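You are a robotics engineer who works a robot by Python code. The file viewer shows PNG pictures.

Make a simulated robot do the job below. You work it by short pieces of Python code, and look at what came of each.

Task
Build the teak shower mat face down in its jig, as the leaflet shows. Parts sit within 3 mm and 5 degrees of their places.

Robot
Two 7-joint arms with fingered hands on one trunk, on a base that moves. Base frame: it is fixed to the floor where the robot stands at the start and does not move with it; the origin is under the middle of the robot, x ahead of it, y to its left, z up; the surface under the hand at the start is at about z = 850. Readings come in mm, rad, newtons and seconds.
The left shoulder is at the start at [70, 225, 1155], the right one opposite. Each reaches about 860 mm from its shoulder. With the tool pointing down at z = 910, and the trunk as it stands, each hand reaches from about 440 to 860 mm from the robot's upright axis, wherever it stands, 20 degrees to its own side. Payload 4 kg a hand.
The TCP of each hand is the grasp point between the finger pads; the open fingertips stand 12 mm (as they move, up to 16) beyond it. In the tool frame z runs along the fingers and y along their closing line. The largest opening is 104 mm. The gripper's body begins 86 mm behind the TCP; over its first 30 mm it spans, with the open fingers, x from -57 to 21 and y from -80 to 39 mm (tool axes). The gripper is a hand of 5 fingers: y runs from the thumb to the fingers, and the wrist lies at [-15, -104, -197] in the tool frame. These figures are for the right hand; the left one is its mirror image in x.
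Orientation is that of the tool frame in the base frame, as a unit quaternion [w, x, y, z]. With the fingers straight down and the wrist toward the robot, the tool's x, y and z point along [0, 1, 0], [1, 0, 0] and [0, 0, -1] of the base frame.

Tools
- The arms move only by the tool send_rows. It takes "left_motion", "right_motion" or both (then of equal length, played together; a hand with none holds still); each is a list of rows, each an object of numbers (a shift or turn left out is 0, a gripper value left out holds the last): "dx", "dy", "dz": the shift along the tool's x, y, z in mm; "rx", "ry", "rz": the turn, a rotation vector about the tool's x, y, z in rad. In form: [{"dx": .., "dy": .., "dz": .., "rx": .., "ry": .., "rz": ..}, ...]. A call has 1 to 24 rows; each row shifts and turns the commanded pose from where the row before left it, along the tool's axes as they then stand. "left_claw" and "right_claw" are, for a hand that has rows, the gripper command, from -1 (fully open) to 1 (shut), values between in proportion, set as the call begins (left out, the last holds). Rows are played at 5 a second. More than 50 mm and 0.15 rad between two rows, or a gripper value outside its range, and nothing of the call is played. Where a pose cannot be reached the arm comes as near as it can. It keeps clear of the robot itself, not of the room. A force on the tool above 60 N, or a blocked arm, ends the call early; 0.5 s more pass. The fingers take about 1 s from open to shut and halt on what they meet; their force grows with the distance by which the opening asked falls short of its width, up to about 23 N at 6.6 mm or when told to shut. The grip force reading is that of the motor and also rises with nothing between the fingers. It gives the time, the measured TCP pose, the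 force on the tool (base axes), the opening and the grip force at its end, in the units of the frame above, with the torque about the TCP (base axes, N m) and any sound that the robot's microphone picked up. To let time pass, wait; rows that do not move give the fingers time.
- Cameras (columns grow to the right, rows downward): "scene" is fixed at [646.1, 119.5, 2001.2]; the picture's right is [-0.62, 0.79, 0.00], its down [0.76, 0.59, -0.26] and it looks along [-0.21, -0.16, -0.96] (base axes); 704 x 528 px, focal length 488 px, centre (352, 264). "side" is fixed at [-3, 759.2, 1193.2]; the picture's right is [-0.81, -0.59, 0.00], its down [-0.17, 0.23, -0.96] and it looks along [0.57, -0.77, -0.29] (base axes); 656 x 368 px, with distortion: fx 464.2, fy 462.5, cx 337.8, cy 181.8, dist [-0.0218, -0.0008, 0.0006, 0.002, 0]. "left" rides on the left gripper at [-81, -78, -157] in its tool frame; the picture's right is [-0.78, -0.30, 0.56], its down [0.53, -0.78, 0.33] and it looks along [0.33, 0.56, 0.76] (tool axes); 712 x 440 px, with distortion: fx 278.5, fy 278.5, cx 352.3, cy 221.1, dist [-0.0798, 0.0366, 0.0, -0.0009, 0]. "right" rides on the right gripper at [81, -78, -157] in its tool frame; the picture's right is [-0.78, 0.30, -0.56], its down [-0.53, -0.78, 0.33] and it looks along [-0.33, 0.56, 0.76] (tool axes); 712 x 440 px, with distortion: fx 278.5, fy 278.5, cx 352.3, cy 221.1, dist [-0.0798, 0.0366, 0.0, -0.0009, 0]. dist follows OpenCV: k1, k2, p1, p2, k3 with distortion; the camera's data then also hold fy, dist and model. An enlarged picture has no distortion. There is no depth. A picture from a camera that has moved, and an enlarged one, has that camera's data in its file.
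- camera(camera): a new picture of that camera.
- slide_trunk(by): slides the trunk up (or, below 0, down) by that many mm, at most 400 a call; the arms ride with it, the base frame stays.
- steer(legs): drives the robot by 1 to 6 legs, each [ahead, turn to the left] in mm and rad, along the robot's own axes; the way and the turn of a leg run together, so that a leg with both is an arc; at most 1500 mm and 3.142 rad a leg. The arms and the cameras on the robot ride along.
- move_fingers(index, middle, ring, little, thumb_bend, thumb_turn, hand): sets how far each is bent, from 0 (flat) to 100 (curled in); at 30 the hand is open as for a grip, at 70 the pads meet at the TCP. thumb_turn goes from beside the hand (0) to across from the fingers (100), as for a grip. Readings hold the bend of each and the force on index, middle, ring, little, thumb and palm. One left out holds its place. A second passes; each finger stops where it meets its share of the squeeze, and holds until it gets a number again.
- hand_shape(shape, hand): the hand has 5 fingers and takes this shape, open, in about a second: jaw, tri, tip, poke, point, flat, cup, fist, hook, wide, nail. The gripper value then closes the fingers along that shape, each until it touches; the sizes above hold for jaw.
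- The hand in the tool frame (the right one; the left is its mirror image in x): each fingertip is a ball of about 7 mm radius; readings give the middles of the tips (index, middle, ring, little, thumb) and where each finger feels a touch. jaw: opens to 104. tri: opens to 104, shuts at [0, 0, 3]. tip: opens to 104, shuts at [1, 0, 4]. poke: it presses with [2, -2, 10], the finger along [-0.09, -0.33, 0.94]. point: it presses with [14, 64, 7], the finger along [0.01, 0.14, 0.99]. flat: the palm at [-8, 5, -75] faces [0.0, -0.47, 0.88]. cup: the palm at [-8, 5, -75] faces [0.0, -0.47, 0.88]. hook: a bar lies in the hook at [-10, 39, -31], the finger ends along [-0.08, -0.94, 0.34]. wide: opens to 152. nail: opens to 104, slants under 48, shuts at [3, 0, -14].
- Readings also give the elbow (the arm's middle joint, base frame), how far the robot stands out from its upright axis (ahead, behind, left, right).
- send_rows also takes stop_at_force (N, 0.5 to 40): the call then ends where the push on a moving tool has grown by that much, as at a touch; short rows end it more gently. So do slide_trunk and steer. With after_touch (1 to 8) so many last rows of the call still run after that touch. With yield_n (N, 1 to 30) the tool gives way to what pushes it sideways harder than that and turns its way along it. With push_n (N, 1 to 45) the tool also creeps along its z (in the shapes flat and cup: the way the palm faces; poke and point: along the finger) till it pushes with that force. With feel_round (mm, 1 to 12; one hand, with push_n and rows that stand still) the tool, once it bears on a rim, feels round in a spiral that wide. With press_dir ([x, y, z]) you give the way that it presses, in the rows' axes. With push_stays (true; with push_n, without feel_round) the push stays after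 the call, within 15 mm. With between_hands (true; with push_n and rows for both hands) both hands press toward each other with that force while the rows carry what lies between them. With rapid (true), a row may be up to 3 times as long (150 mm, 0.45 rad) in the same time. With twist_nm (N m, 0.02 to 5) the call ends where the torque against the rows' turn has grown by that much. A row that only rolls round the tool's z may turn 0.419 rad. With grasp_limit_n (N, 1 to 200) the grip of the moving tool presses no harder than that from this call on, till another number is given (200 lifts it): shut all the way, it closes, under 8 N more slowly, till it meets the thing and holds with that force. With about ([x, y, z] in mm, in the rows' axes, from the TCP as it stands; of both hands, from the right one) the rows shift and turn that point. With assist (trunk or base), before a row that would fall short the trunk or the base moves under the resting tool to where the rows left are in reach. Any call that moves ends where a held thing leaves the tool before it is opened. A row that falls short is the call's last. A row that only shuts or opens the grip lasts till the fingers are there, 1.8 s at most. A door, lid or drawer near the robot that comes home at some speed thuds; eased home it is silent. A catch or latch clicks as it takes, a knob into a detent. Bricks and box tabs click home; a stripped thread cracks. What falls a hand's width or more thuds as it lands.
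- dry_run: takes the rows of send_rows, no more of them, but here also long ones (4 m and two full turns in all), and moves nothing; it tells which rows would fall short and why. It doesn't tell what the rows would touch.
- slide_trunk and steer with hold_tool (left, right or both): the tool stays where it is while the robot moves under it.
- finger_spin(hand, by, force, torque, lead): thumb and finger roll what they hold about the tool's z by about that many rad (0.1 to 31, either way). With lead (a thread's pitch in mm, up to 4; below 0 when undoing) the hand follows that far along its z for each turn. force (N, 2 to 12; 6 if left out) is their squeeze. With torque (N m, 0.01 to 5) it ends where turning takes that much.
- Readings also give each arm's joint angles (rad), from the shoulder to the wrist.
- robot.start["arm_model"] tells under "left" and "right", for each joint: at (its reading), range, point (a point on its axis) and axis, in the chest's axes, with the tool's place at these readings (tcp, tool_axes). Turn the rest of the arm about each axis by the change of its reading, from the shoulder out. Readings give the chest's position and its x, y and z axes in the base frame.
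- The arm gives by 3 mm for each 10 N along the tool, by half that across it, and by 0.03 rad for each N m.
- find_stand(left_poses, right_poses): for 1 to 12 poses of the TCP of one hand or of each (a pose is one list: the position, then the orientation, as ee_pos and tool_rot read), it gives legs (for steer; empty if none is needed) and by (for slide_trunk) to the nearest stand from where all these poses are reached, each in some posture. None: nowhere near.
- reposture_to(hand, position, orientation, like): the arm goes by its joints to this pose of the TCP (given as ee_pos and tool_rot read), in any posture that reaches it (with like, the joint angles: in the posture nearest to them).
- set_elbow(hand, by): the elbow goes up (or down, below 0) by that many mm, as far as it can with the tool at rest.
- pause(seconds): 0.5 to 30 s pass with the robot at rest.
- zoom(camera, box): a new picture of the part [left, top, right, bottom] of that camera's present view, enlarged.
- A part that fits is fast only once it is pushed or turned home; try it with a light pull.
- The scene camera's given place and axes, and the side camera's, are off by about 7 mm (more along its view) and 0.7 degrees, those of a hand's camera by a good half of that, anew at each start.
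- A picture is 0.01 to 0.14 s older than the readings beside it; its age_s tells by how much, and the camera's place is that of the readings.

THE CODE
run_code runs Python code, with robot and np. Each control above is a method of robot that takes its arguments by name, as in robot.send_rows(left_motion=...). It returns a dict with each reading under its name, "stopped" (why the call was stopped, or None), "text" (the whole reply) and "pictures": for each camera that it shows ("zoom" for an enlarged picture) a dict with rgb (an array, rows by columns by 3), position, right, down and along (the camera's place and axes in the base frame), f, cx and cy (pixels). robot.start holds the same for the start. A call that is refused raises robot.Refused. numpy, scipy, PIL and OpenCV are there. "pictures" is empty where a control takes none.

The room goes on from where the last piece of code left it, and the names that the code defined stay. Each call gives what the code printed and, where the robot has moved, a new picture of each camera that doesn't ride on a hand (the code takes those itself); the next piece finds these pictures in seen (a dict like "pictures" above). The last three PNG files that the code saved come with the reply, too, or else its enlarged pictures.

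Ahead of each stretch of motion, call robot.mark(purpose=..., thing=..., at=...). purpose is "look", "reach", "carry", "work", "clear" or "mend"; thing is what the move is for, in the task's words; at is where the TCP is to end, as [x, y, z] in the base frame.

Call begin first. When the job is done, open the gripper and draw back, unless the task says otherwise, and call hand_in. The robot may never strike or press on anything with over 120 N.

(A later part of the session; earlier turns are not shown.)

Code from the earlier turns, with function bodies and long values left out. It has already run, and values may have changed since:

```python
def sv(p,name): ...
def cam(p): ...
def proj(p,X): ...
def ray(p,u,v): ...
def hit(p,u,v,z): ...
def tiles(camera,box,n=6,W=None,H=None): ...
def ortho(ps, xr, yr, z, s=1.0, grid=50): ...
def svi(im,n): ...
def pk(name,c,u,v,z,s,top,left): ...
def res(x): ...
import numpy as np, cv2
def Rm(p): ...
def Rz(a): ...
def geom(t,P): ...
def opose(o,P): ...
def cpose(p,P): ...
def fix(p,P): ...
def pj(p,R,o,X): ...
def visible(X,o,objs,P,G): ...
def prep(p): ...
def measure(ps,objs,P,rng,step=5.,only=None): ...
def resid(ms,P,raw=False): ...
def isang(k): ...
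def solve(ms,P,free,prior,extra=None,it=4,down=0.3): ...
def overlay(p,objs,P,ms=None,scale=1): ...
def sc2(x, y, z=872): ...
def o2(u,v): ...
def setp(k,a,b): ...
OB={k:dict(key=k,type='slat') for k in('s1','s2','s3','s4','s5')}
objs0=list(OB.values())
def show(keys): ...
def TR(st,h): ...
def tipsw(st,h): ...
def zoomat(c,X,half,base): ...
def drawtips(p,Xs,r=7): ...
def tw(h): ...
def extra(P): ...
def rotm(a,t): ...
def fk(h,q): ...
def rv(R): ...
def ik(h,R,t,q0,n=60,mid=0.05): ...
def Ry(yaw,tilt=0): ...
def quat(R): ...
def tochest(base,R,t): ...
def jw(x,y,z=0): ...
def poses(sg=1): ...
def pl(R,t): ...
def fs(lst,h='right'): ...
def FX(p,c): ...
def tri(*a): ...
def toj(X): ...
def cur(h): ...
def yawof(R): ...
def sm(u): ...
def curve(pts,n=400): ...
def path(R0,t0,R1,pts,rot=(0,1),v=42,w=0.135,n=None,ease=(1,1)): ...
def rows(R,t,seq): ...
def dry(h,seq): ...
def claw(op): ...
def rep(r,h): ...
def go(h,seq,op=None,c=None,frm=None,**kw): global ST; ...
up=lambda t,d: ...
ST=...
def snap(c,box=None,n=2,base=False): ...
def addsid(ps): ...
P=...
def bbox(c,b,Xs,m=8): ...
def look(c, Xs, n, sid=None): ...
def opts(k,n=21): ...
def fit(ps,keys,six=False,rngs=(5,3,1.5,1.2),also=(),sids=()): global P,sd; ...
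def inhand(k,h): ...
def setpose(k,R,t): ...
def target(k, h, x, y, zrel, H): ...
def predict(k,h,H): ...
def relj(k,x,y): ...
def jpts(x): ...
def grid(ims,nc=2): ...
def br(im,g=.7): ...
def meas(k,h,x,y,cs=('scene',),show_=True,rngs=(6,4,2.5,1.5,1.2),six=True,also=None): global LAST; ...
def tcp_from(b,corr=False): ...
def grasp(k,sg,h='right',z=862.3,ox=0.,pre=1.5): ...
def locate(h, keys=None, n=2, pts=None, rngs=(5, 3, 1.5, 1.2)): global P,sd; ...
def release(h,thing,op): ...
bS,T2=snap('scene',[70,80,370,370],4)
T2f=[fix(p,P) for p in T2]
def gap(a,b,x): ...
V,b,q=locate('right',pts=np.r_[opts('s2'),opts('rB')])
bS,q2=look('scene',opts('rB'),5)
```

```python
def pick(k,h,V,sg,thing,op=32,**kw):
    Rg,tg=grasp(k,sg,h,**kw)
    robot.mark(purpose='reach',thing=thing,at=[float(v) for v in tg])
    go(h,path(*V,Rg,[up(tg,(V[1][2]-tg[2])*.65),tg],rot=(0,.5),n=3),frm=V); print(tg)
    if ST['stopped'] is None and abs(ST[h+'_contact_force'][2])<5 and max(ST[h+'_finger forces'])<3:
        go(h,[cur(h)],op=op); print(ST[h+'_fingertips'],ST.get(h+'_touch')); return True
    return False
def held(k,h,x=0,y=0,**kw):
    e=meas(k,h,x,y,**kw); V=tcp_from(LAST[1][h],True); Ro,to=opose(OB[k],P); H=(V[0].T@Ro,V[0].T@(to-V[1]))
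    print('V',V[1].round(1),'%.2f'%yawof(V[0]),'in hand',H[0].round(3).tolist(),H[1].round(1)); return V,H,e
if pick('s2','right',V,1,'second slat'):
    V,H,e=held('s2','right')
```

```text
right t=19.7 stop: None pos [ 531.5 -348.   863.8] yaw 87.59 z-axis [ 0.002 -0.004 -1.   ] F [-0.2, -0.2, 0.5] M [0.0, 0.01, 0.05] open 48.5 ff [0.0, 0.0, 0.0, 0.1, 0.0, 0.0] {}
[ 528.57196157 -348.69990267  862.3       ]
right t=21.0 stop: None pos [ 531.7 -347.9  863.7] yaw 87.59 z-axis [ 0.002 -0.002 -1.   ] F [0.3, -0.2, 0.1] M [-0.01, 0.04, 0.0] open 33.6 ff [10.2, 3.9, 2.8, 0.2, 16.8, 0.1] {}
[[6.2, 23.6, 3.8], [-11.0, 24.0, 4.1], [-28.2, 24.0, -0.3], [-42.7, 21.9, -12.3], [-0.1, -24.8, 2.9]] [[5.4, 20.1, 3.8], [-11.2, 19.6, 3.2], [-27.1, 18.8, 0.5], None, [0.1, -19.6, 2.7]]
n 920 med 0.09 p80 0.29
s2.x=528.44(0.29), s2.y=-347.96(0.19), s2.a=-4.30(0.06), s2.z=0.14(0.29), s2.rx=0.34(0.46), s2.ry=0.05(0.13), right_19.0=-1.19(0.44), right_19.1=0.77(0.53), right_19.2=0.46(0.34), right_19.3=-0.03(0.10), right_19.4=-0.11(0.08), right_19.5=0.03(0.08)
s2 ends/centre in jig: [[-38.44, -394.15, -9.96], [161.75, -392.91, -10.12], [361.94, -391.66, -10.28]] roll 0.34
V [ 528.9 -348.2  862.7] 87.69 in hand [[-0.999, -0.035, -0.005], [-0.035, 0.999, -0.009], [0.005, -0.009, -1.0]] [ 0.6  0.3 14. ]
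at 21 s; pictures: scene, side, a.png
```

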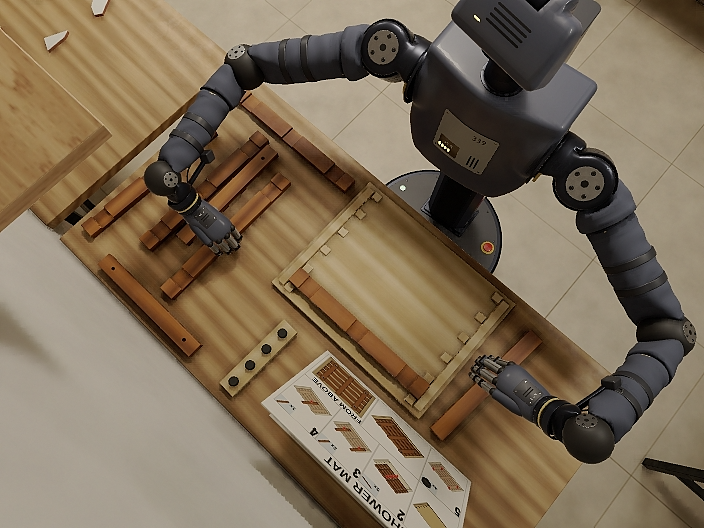

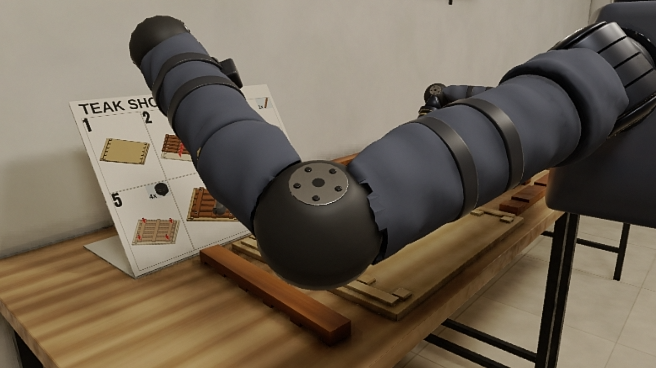

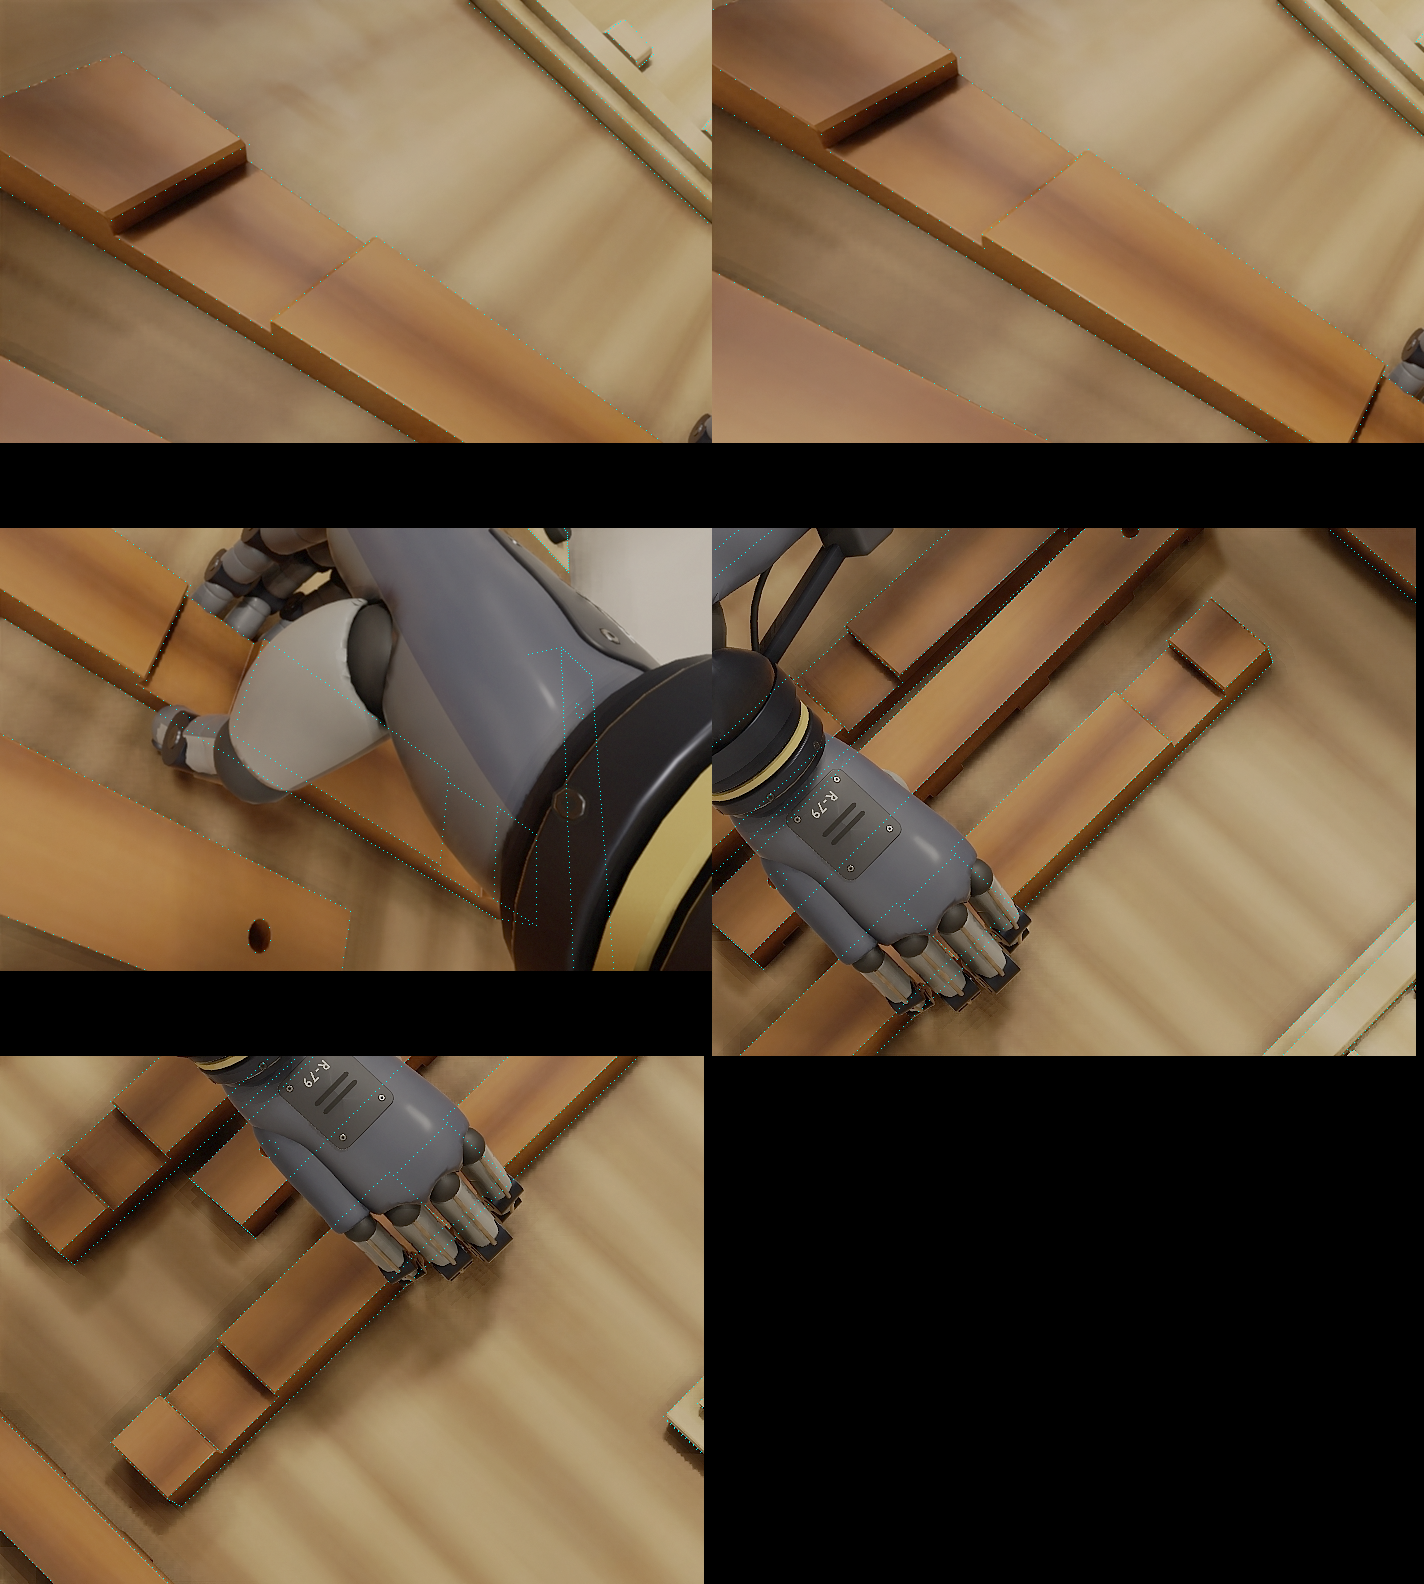

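```python
ZJ=P['tb']+2.0
def carry(k,h,V,H,x,y,thing,zh,bias=(0,0,0),lift=60,rot=(.1,.85),mid=None,**kw):
    Rh,th=target(k,h,x,y,zh,H); th=th+bias; R0_,t0_=V; dv=(th-t0_)*[1,1,0]; dv=dv/np.linalg.norm(dv)*50
    zt=max(t0_[2]+lift+15,th[2]+45)
    pts=[up(t0_,lift),np.r_[(t0_+dv)[:2],zt]]+(mid or [])+[np.r_[(th-dv)[:2],zt],up(th,38),th]
    seq=path(R0_,t0_,Rh,pts,rot=rot,v=38,w=.125); d=robot.dry_run(**{h+'_motion':rows(*V,seq)})['text'] if len(seq)<=24 else 'long'; print(len(seq),th,yawof(Rh),d[:30] if d.startswith('every') else d)
    if not d.startswith('every'): return False
    robot.mark(purpose='carry',thing=thing,at=[float(v) for v in up(th,-14)])
    go(h,seq,frm=V,**kw); predict(k,h,H); return ST['stopped'] is None
H=(H[0],H[1]+[0,-1.2,0.3])
if carry('s2','right',V,H,P['pt'],0,'second slat',ZJ+14,bias=(-.5,-2,-1.5)):
    V,H,e=held('s2','right',P['pt'],0,rngs=(8,5,3,1.5,1.2))
```

```text
18 [461.60005199  49.17788434 887.60526988] -2.664836466021096 every row is in reach
right fi
right t=25.1 stop: None pos [465.3  50.3 890. ] yaw -2.35 z-axis [-0.011 -0.005 -1.   ] F [0.8, 0.0, -1.2] M [0.01, -0.03, -0.01] open 33.2 ff [3.4, 1.4, 0.8, 0.2, 5.9, 0.1] {}
n 1802 med 0.14 p80 0.50
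s2.x=463.39(0.17), s2.y=52.34(0.23), s2.a=-94.06(0.04), s2.z=26.24(0.32), s2.rx=-0.11(0.49), s2.ry=-1.95(0.15), right_21.0=-1.08(0.45), right_21.1=1.09(0.43), right_21.2=0.81(0.25), right_21.3=-0.01(0.09), right_21.4=0.02(0.06), right_21.5=-0.02(0.05)
s2 ends/centre in jig: [[0.21, 200.87, 9.17], [2.27, 0.8, 15.98], [4.33, -199.27, 22.79]] roll -0.11
V [463.9  52.1 890.2] -2.36 in hand [[-0.999, -0.03, 0.026], [-0.03, 0.999, -0.011], [-0.026, -0.011, -1.0]] [ 0.3 -0.3 15.4]
at 25 s; pictures: scene, side, a.png
```

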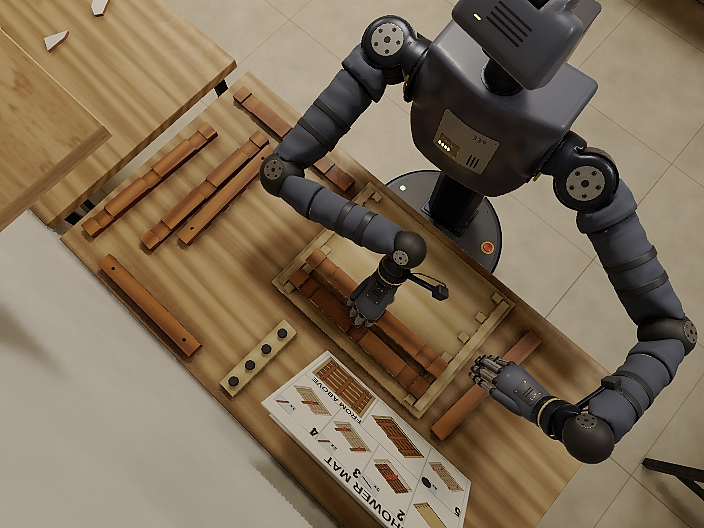

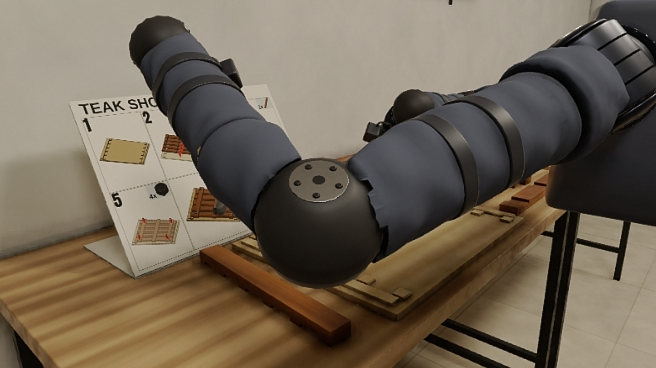

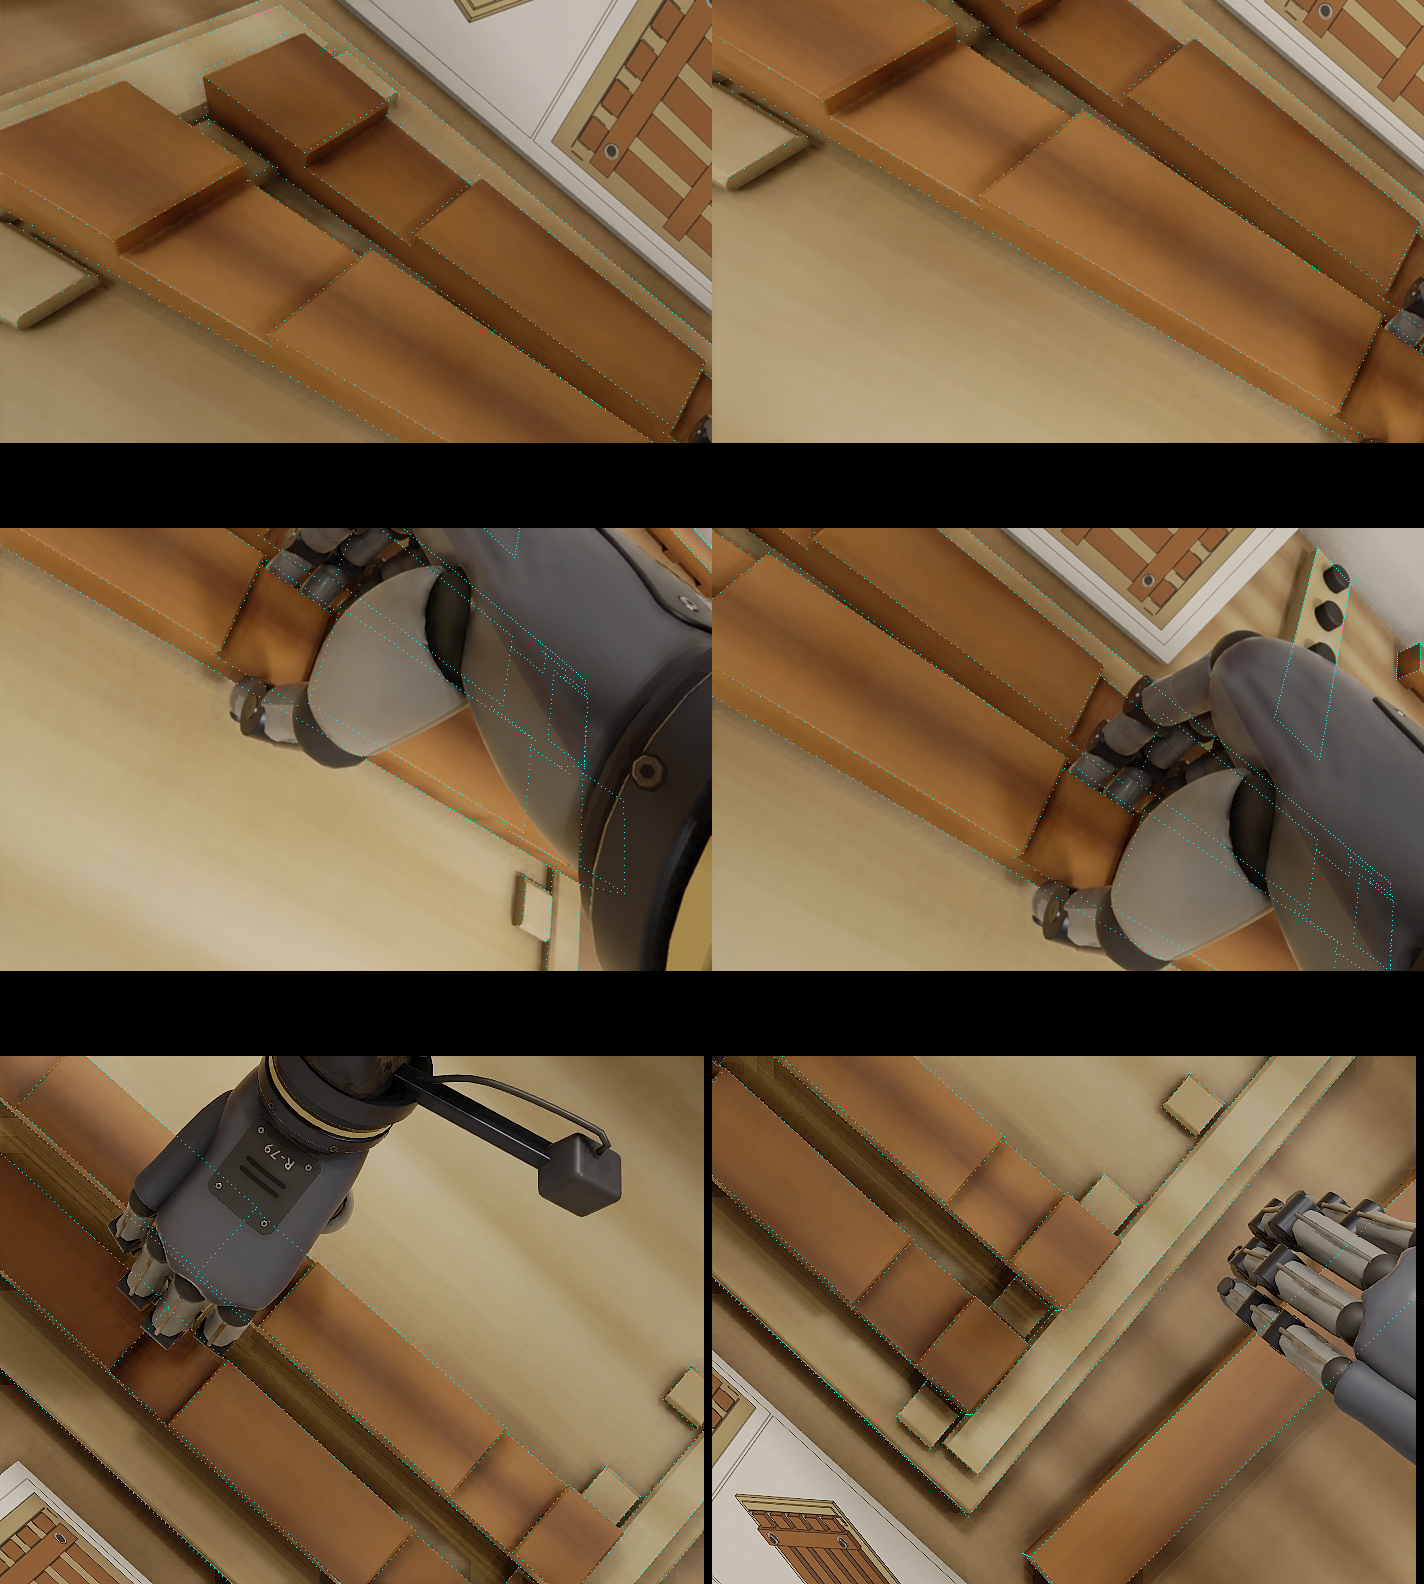

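```python
def seat(k,h,V,H,x,y,z,clear=8,over=1.2,f=6):
    Rh,th=target(k,h,x,y,z,H)
    dz=V[1][2]-th[2]; s=min(dz,clear)
    seq=path(*V,Rh,[up(th,(s+dz)/2),up(th,s)],n=2,ease=(0,0))+[(Rh,up(th,s*.55)),(Rh,up(th,s*.2)),(Rh,up(th,-over))]
    go(h,seq,frm=V,stop_at_force=f)
    setpose(k,Rh@H[0],Rh@H[1]+th)
seat('s2','right',V,H,P['pt'],0,ZJ)
V,H,e=held('s2','right',P['pt'],0)
```

```text
right t=26.8 stop: stopped in row 5 (right hand): the force on the tool changed by as much as was asked; the commanded pose now lies on the row's line, as far along as the tool got pos [461.5  49.  876.9] yaw -3.15 z-axis [-0.009  0.03  -1.   ] F [0.6, 1.0, -1.3] M [-0.05, -0.05, 0.08] open 33.6 ff [5.7, 3.4, 2.6, 0.4, 9.2, 0.0] {}
n 1574 med 0.18 p80 0.51
s2.x=460.23(0.19), s2.y=51.04(0.24), s2.a=-94.67(0.04), s2.z=12.77(0.39), s2.rx=0.20(0.55), s2.ry=0.06(0.17), right_23.0=-1.15(0.54), right_23.1=1.07(0.49), right_23.2=-0.30(0.32), right_23.3=0.06(0.10), right_23.4=-0.00(0.09), right_23.5=-0.06(0.07)
s2 ends/centre in jig: [[-0.7, 199.44, 2.72], [-0.77, -0.75, 2.51], [-0.85, -200.95, 2.29]] roll 0.20
V [460.4  50.6 877.2] -3.15 in hand [[-0.999, -0.026, 0.027], [-0.027, 1.0, -0.012], [-0.027, -0.013, -1.0]] [ 0.  -0.  15.9]
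at 27 s; pictures: scene, side, a.png
```

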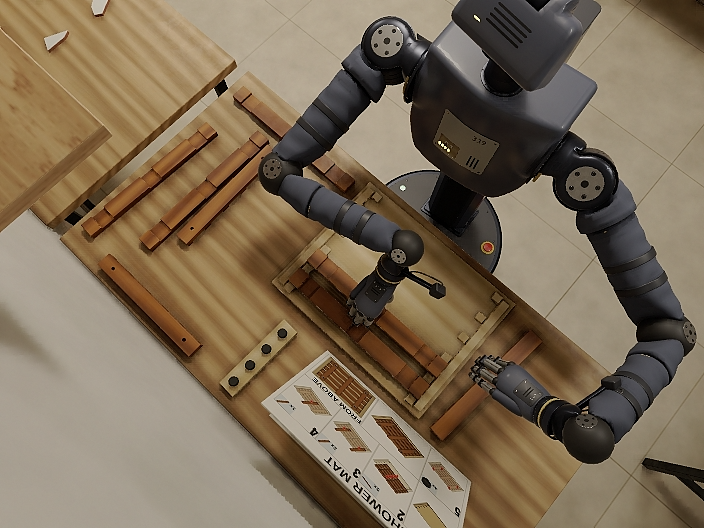

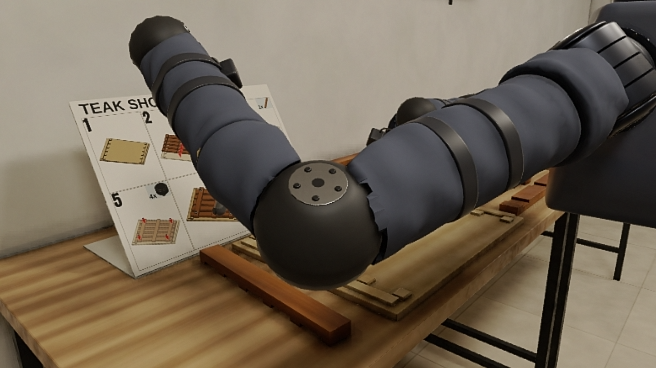

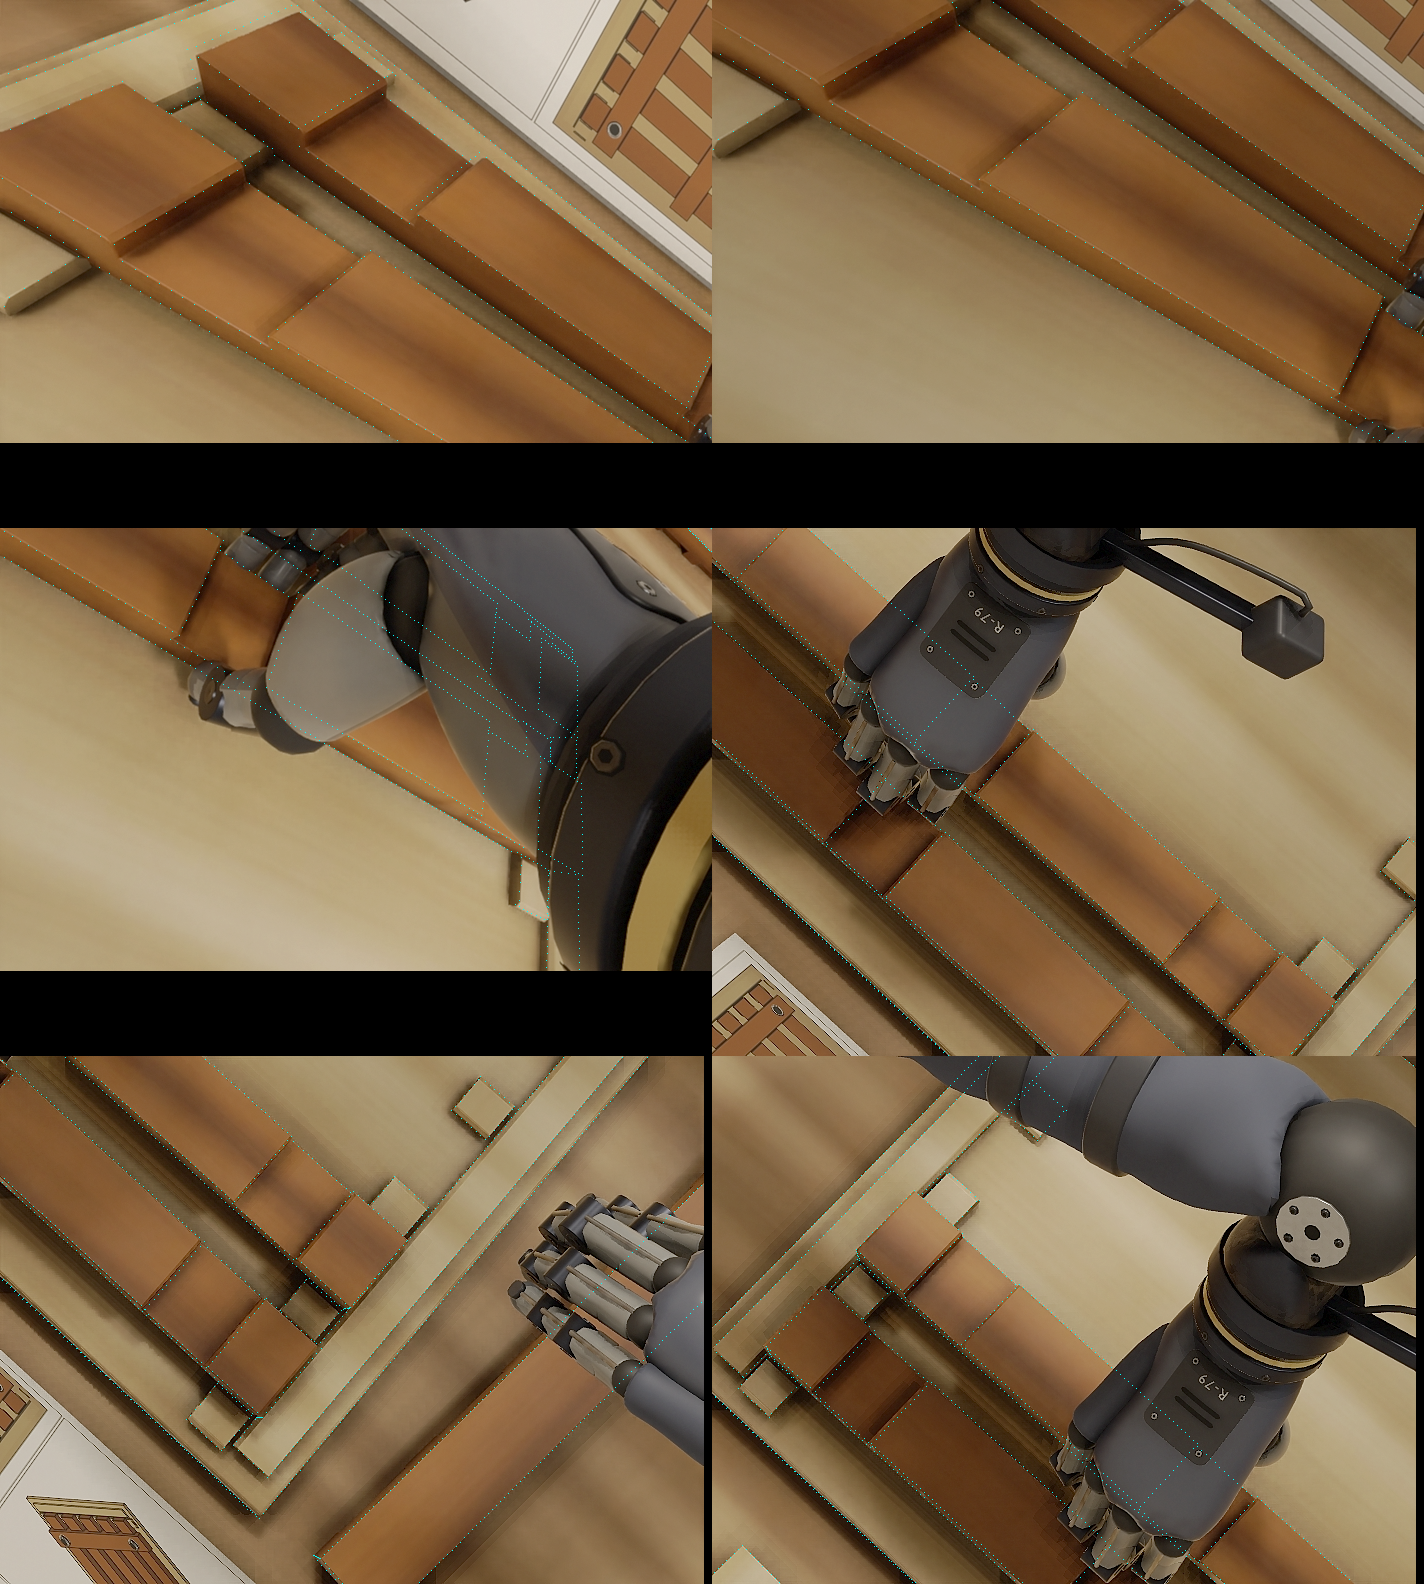

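```python
def reach(h,V,Rg,tg,thing,hov=30,bias=(0,0,0),rot=(.08,.88),op=None,lift=50,top=None,run=True,mid=None):
    dv=(tg-V[1])*[1,1,0]; dv=dv/np.linalg.norm(dv)*50; zt=top or max(V[1][2]+lift+15,tg[2]+hov+50); te=up(tg,hov)+bias
    seq=path(*V,Rg,[up(V[1],lift),np.r_[(V[1]+dv)[:2],zt]]+(mid or [])+[np.r_[(te-dv)[:2],zt],up(te,40),te],rot=rot,v=44,w=.14)
    d=robot.dry_run(**{h+'_motion':rows(*V,seq)})['text'] if len(seq)<=24 else 'long'; print(len(seq),te,d[:30] if d.startswith('every') else d)
    if not d.startswith('every'): return False
    if run:
        robot.mark(purpose='reach',thing=thing,at=[float(v) for v in tg]); go(h,seq,frm=V,op=op)
    return True
Rg,tg=grasp('s3',-1,z=861.3,ox=.8); tg=tg+Rg[:,1]*4.8
if reach('right',V,Rg,tg,'third slat',hov=28,bias=(1,2,3),run=False):
    release('right','second slat',48)
    reach('right',V,Rg,tg,'third slat',hov=28,bias=(1,2,3))
    bS,q2=look('scene',np.r_[opts('s3'),opts('rB')],5); ms=fit(q2,['s3','rB'],rngs=(4,2,1.3))
    V,b,q=locate('right',pts=np.r_[opts('s3'),opts('rB')]); svi(br(overlay(b,objs0,P,scale=2)),'b.png')
    print(ST['right_fingertips']); e=meas('s2',None,P['pt'],0,cs=('scene','left'),show_=False)
```

```text
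17 [ 473.99074822 -474.17760437  892.3       ] every row is in reach
right fi
right t=28.2 stop: None pos [461.   48.7 878.6] yaw -3.48 z-axis [-0.008  0.031 -0.999] F [-4.3, 0.4, 1.7] M [-0.06, -0.06, -0.11] open 47.8 ff [0.0, 0.2, 3.3, 0.1, 0.0, 0.0] {}
17 [ 473.99074822 -474.17760437  892.3       ] every row is in reach
right fi
right t=32.0 stop: None pos [ 472.6 -476.6  892.3] yaw -93.78 z-axis [-0.004  0.002 -1.   ] F [0.3, 0.2, -0.1] M [0.01, 0.02, -0.03] open 48.2 ff [0.1, 0.0, 0.0, 0.0, 0.0, 0.0] {}
n 430 med 0.09 p80 0.26
s3.x=472.47(0.30), s3.y=-469.87(0.12), s3.a=-4.99(0.06), rB.x=448.28(0.26), rB.y=-415.76(0.14), rB.a=-3.12(0.09)
n 1022 med 0.13 p80 0.49
right_26.0=0.04(0.49), right_26.1=1.23(0.29), right_26.2=2.62(0.17), right_26.3=0.03(0.06), right_26.4=-0.01(0.10), right_26.5=-0.10(0.03)
vision tcp [ 472.6 -476.8  891.8] -93.53 read [ 472.6 -476.6  892.3]
[[6.3, 31.5, 4.5], [-10.6, 31.4, 3.9], [-27.0, 32.0, -0.5], [-43.4, 33.9, -12.0], [-0.3, -33.0, 2.7]]
n 2662 med 0.24 p80 0.67
s2.x=460.36(0.17), s2.y=51.80(0.27), s2.a=-94.66(0.04), s2.z=11.53(0.26), s2.rx=1.01(0.51), s2.ry=-0.06(0.09), left_28.0=3.13(0.25), left_28.1=0.68(0.31), left_28.2=-1.25(0.44), left_28.3=0.06(0.03), left_28.4=-0.40(0.03), left_28.5=-0.13(0.04)
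s2 ends/centre in jig: [[-0.67, 200.2, 1.04], [-0.7, 0.01, 1.27], [-0.73, -200.19, 1.49]] roll 1.01
at 32 s; pictures: scene, side, b.png
```

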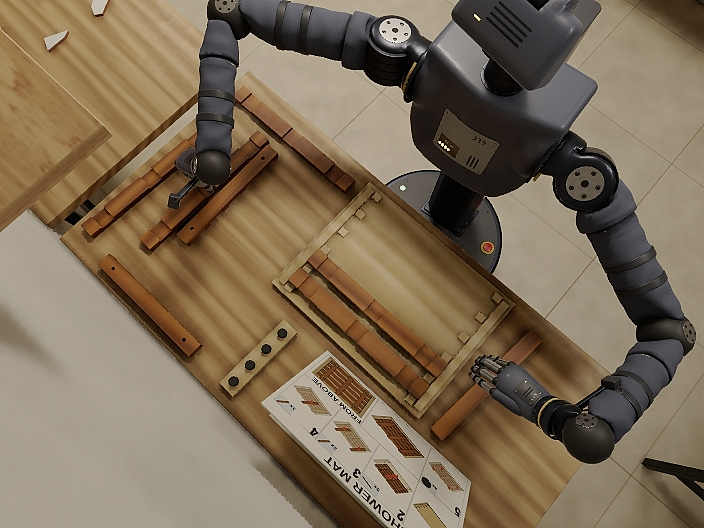

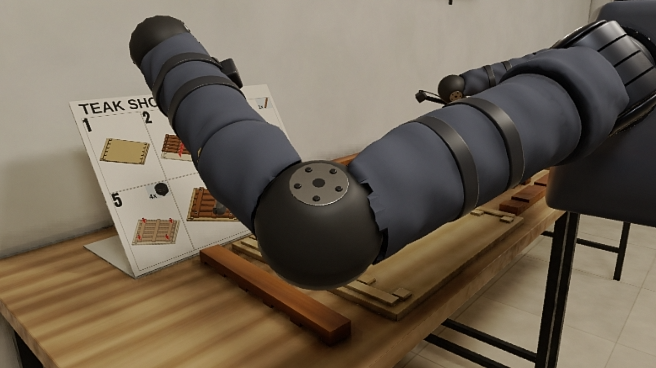

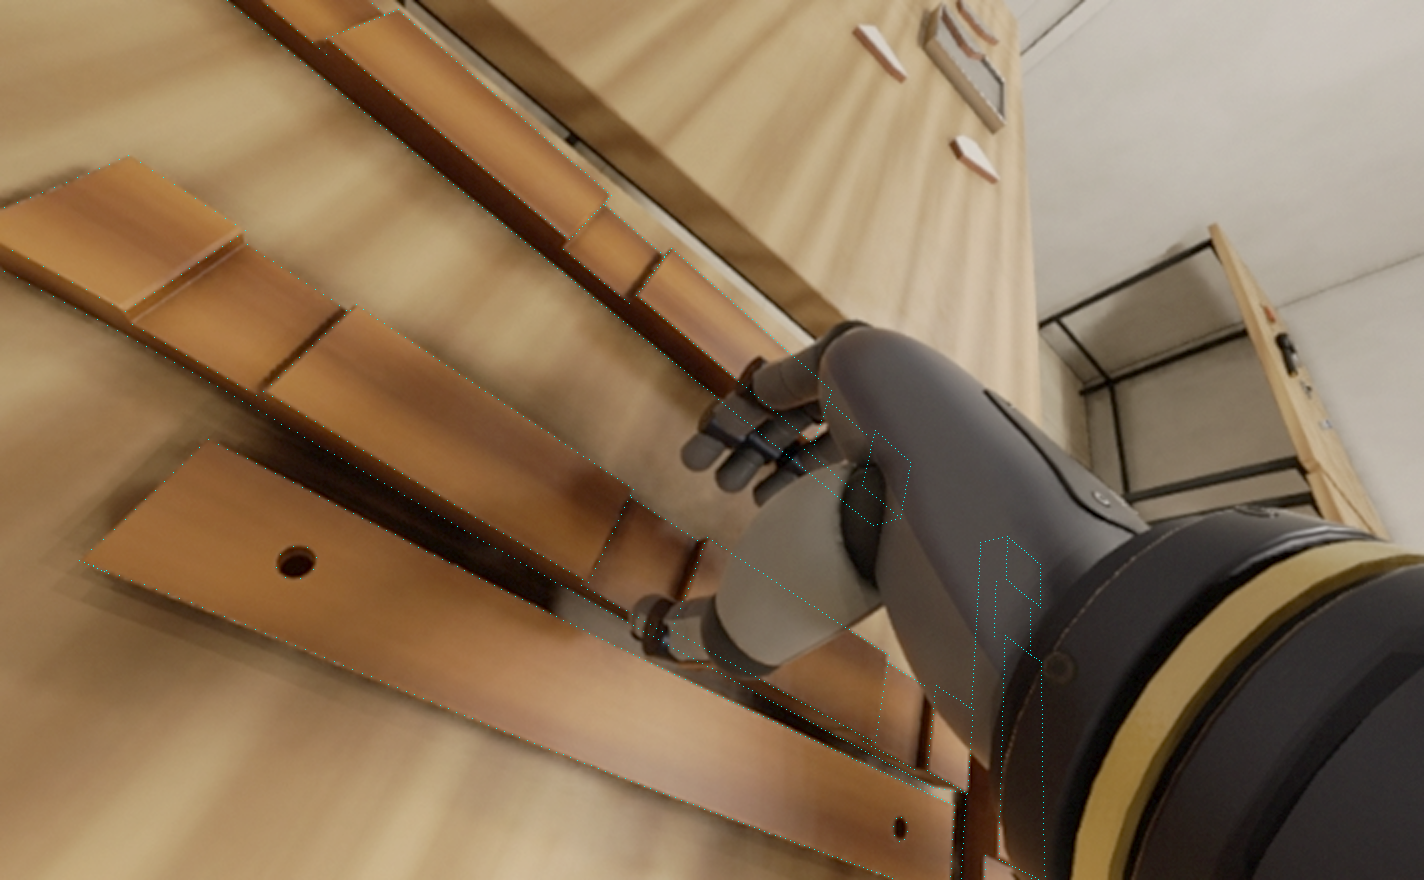

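```python
Rg,tg=grasp('s3',-1,z=861.3,ox=.8); ey=Rg[:,1]; t1=tg+ey*5.3
seq=[(Rg,up(t1,22)),(Rg,up(t1,14)),(Rg,up(t1,9)),(Rg,up(t1+ey*1.5,7.3)),(Rg,up(t1+ey*5,7)),(Rg,up(t1+ey*8,6.8)),(Rg,up(t1+ey*6,5)),(Rg,up(t1+ey*4.5,2)),(Rg,t1+ey*4.5)]
robot.mark(purpose='reach',thing='third slat',at=[float(v) for v in seq[-1][1]])
go('right',seq,frm=V,stop_at_force=6); print(seq[-1][1])
P['s3.y']-=7
V,H,e=held('s3','right',six=False)
```

```text
right t=34.5 stop: None pos [ 472.5 -480.7  861.7] yaw -93.78 z-axis [-0.002  0.    -1.   ] F [-0.3, 0.5, 2.5] M [-0.03, -0.02, -0.02] open 47.9 ff [2.2, 0.0, 0.1, 0.0, 0.0, 0.1] {}
[ 472.60050562 -480.90073292  861.3       ]
n 1257 med 0.11 p80 0.43
s3.x=471.31(0.26), s3.y=-477.67(0.12), s3.a=-5.86(0.05), right_29.0=0.56(0.57), right_29.1=-0.15(0.42), right_29.2=0.95(0.33), right_29.3=0.04(0.11), right_29.4=-0.01(0.12), right_29.5=-0.05(0.07)
s3 ends/centre in jig: [[-84.83, -522.6, -10.27], [115.33, -526.83, -10.27], [315.48, -531.05, -10.27]] roll 0.00
V [ 473.5 -481.   861.9] -93.58 in hand [[0.999, 0.04, -0.002], [0.04, -0.999, -0.003], [-0.002, 0.003, -1.0]] [-2.4 -3.1 13.3]
at 35 s; pictures: scene, side, a.png
```

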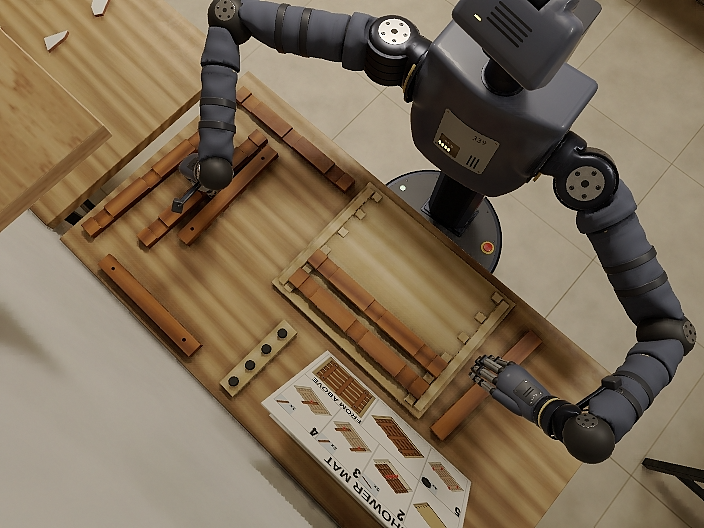

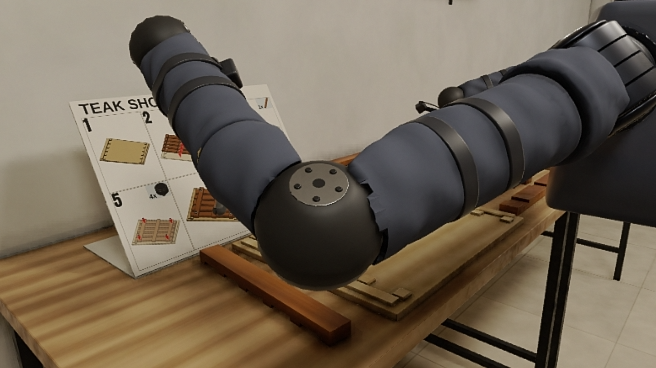

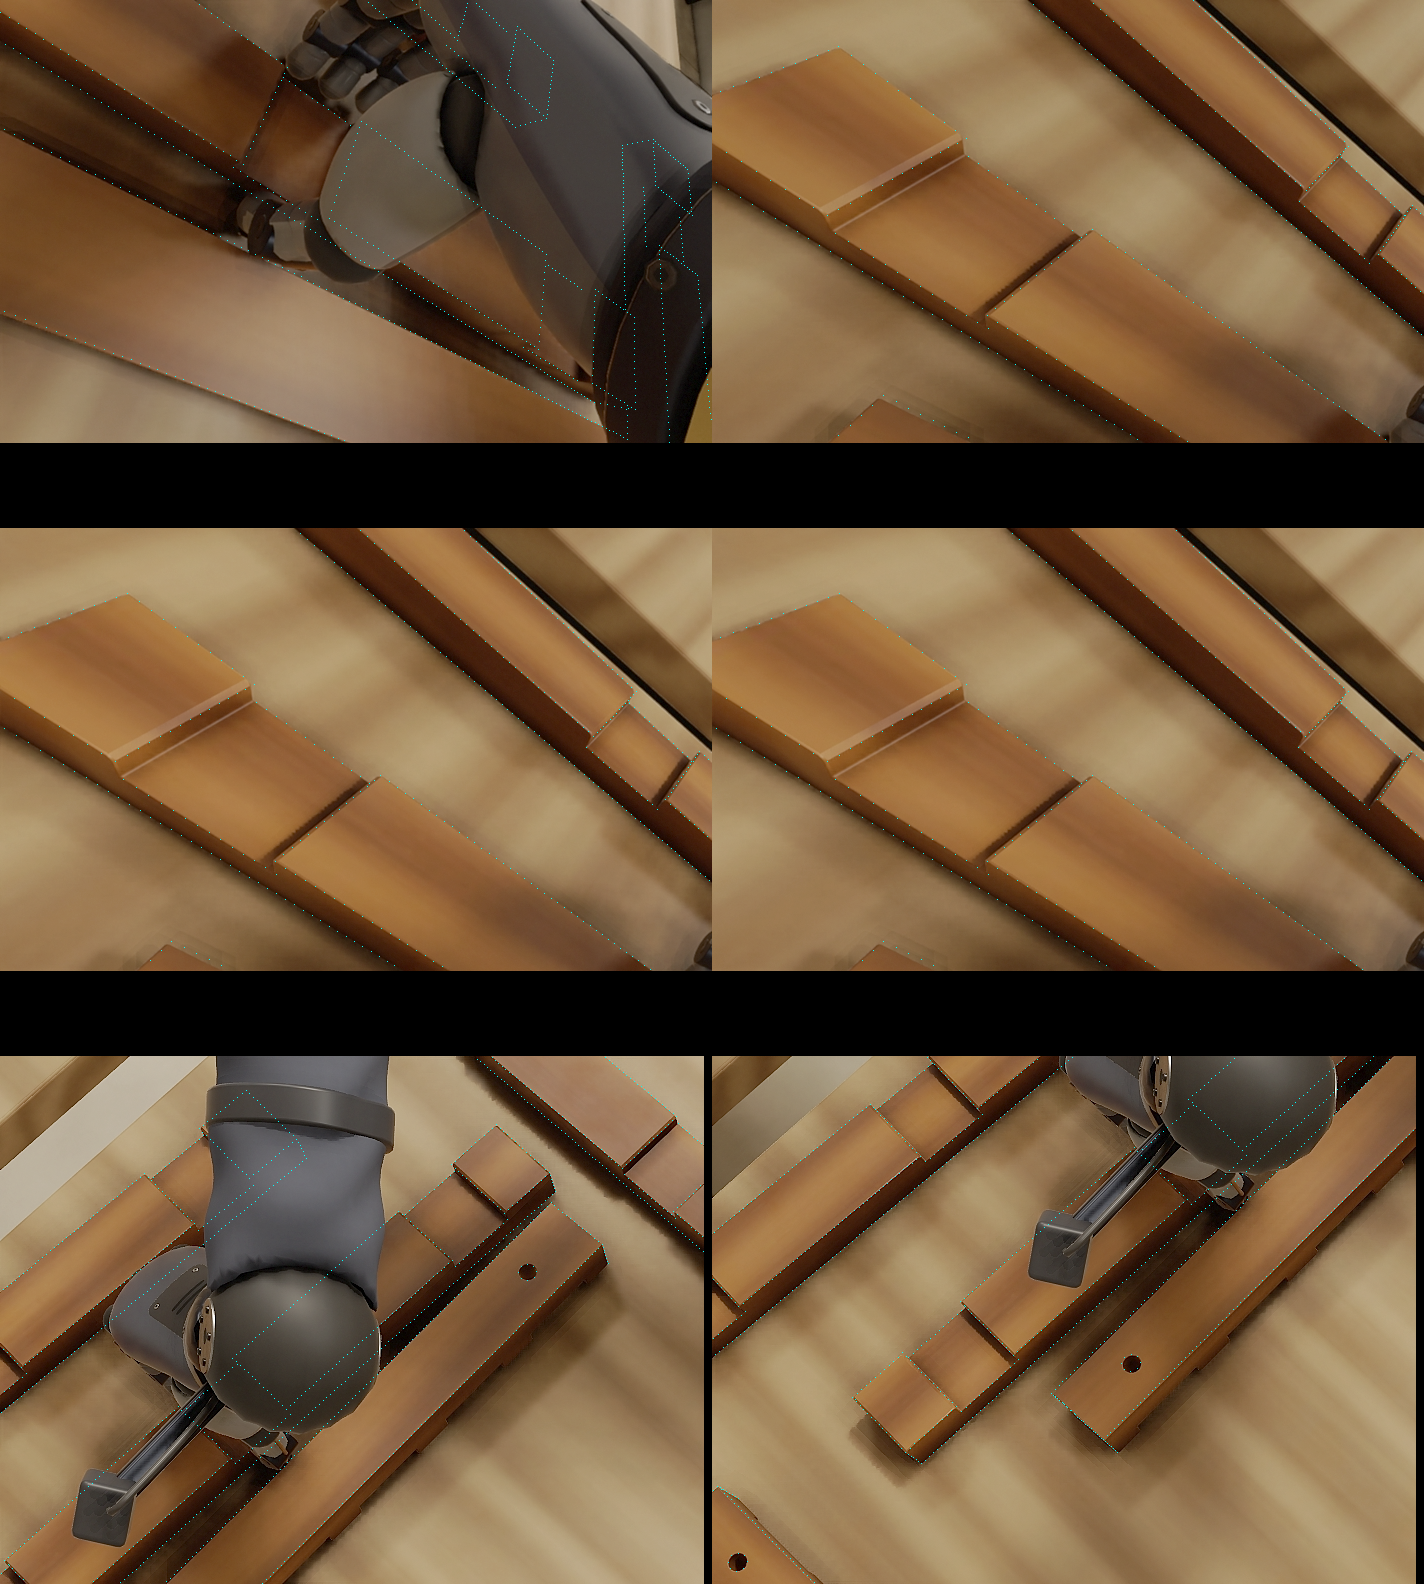

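```python
go('right',[(V[0],V[1]-V[0][:,0]*1.4+[0,0,.2])],frm=V,op=31); print(ST['right_fingertips'],ST.get('right_touch'))
P['s3.y']-=3
V,H,e=held('s3','right',show_=False)
if sum(ST['right_finger forces'][:3])>8 and abs(H[1][0])<3:
    H=(H[0],H[1]+[0,-.8,1.])
    if carry('s3','right',V,H,0,0,'third slat',ZJ+16,bias=(-1.5,-2,-2),rot=(.08,.8)):
        V,H,e=held('s3','right',0,0,rngs=(8,5,3,1.5,1.2))
```

```text
right t=35.2 stop: None pos [ 472.4 -480.7  861.7] yaw -93.67 z-axis [-0.    -0.002 -1.   ] F [0.4, -2.2, 3.0] M [-0.08, -0.06, -0.02] open 37.4 ff [3.1, 0.5, 0.1, 0.0, 0.9, 0.0] {}
[[5.7, 25.1, 3.5], [-10.7, 23.7, 4.5], [-27.3, 24.0, -0.2], [-43.3, 26.3, -11.9], [-1.1, -29.5, 3.5]] [[9.2, 26.6, 11.9], [-10.6, 18.4, 3.4], None, None, [0.6, -23.8, 6.2]]
n 1114 med 0.12 p80 0.35
s3.x=471.05(0.31), s3.y=-479.83(0.44), s3.a=-5.70(0.16), s3.z=-0.33(0.70), s3.rx=-0.09(0.47), s3.ry=0.16(0.28), right_31.0=-0.62(0.61), right_31.1=0.44(0.44), right_31.2=1.51(0.40), right_31.3=-0.05(0.11), right_31.4=0.01(0.14), right_31.5=0.07(0.07)
s3 ends/centre in jig: [[-84.92, -525.33, -10.03], [115.24, -529.0, -10.59], [315.4, -532.67, -11.15]] roll -0.09
V [ 472.1 -480.9  861.9] -93.63 in hand [[0.999, 0.036, 0.003], [0.036, -0.999, -0.001], [0.003, 0.001, -1.0]] [-1.1 -1.  13.7]
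at 35 s; pictures: scene, side, 292_zoom.png, 294_zoom.png, 295_zoom.png
```

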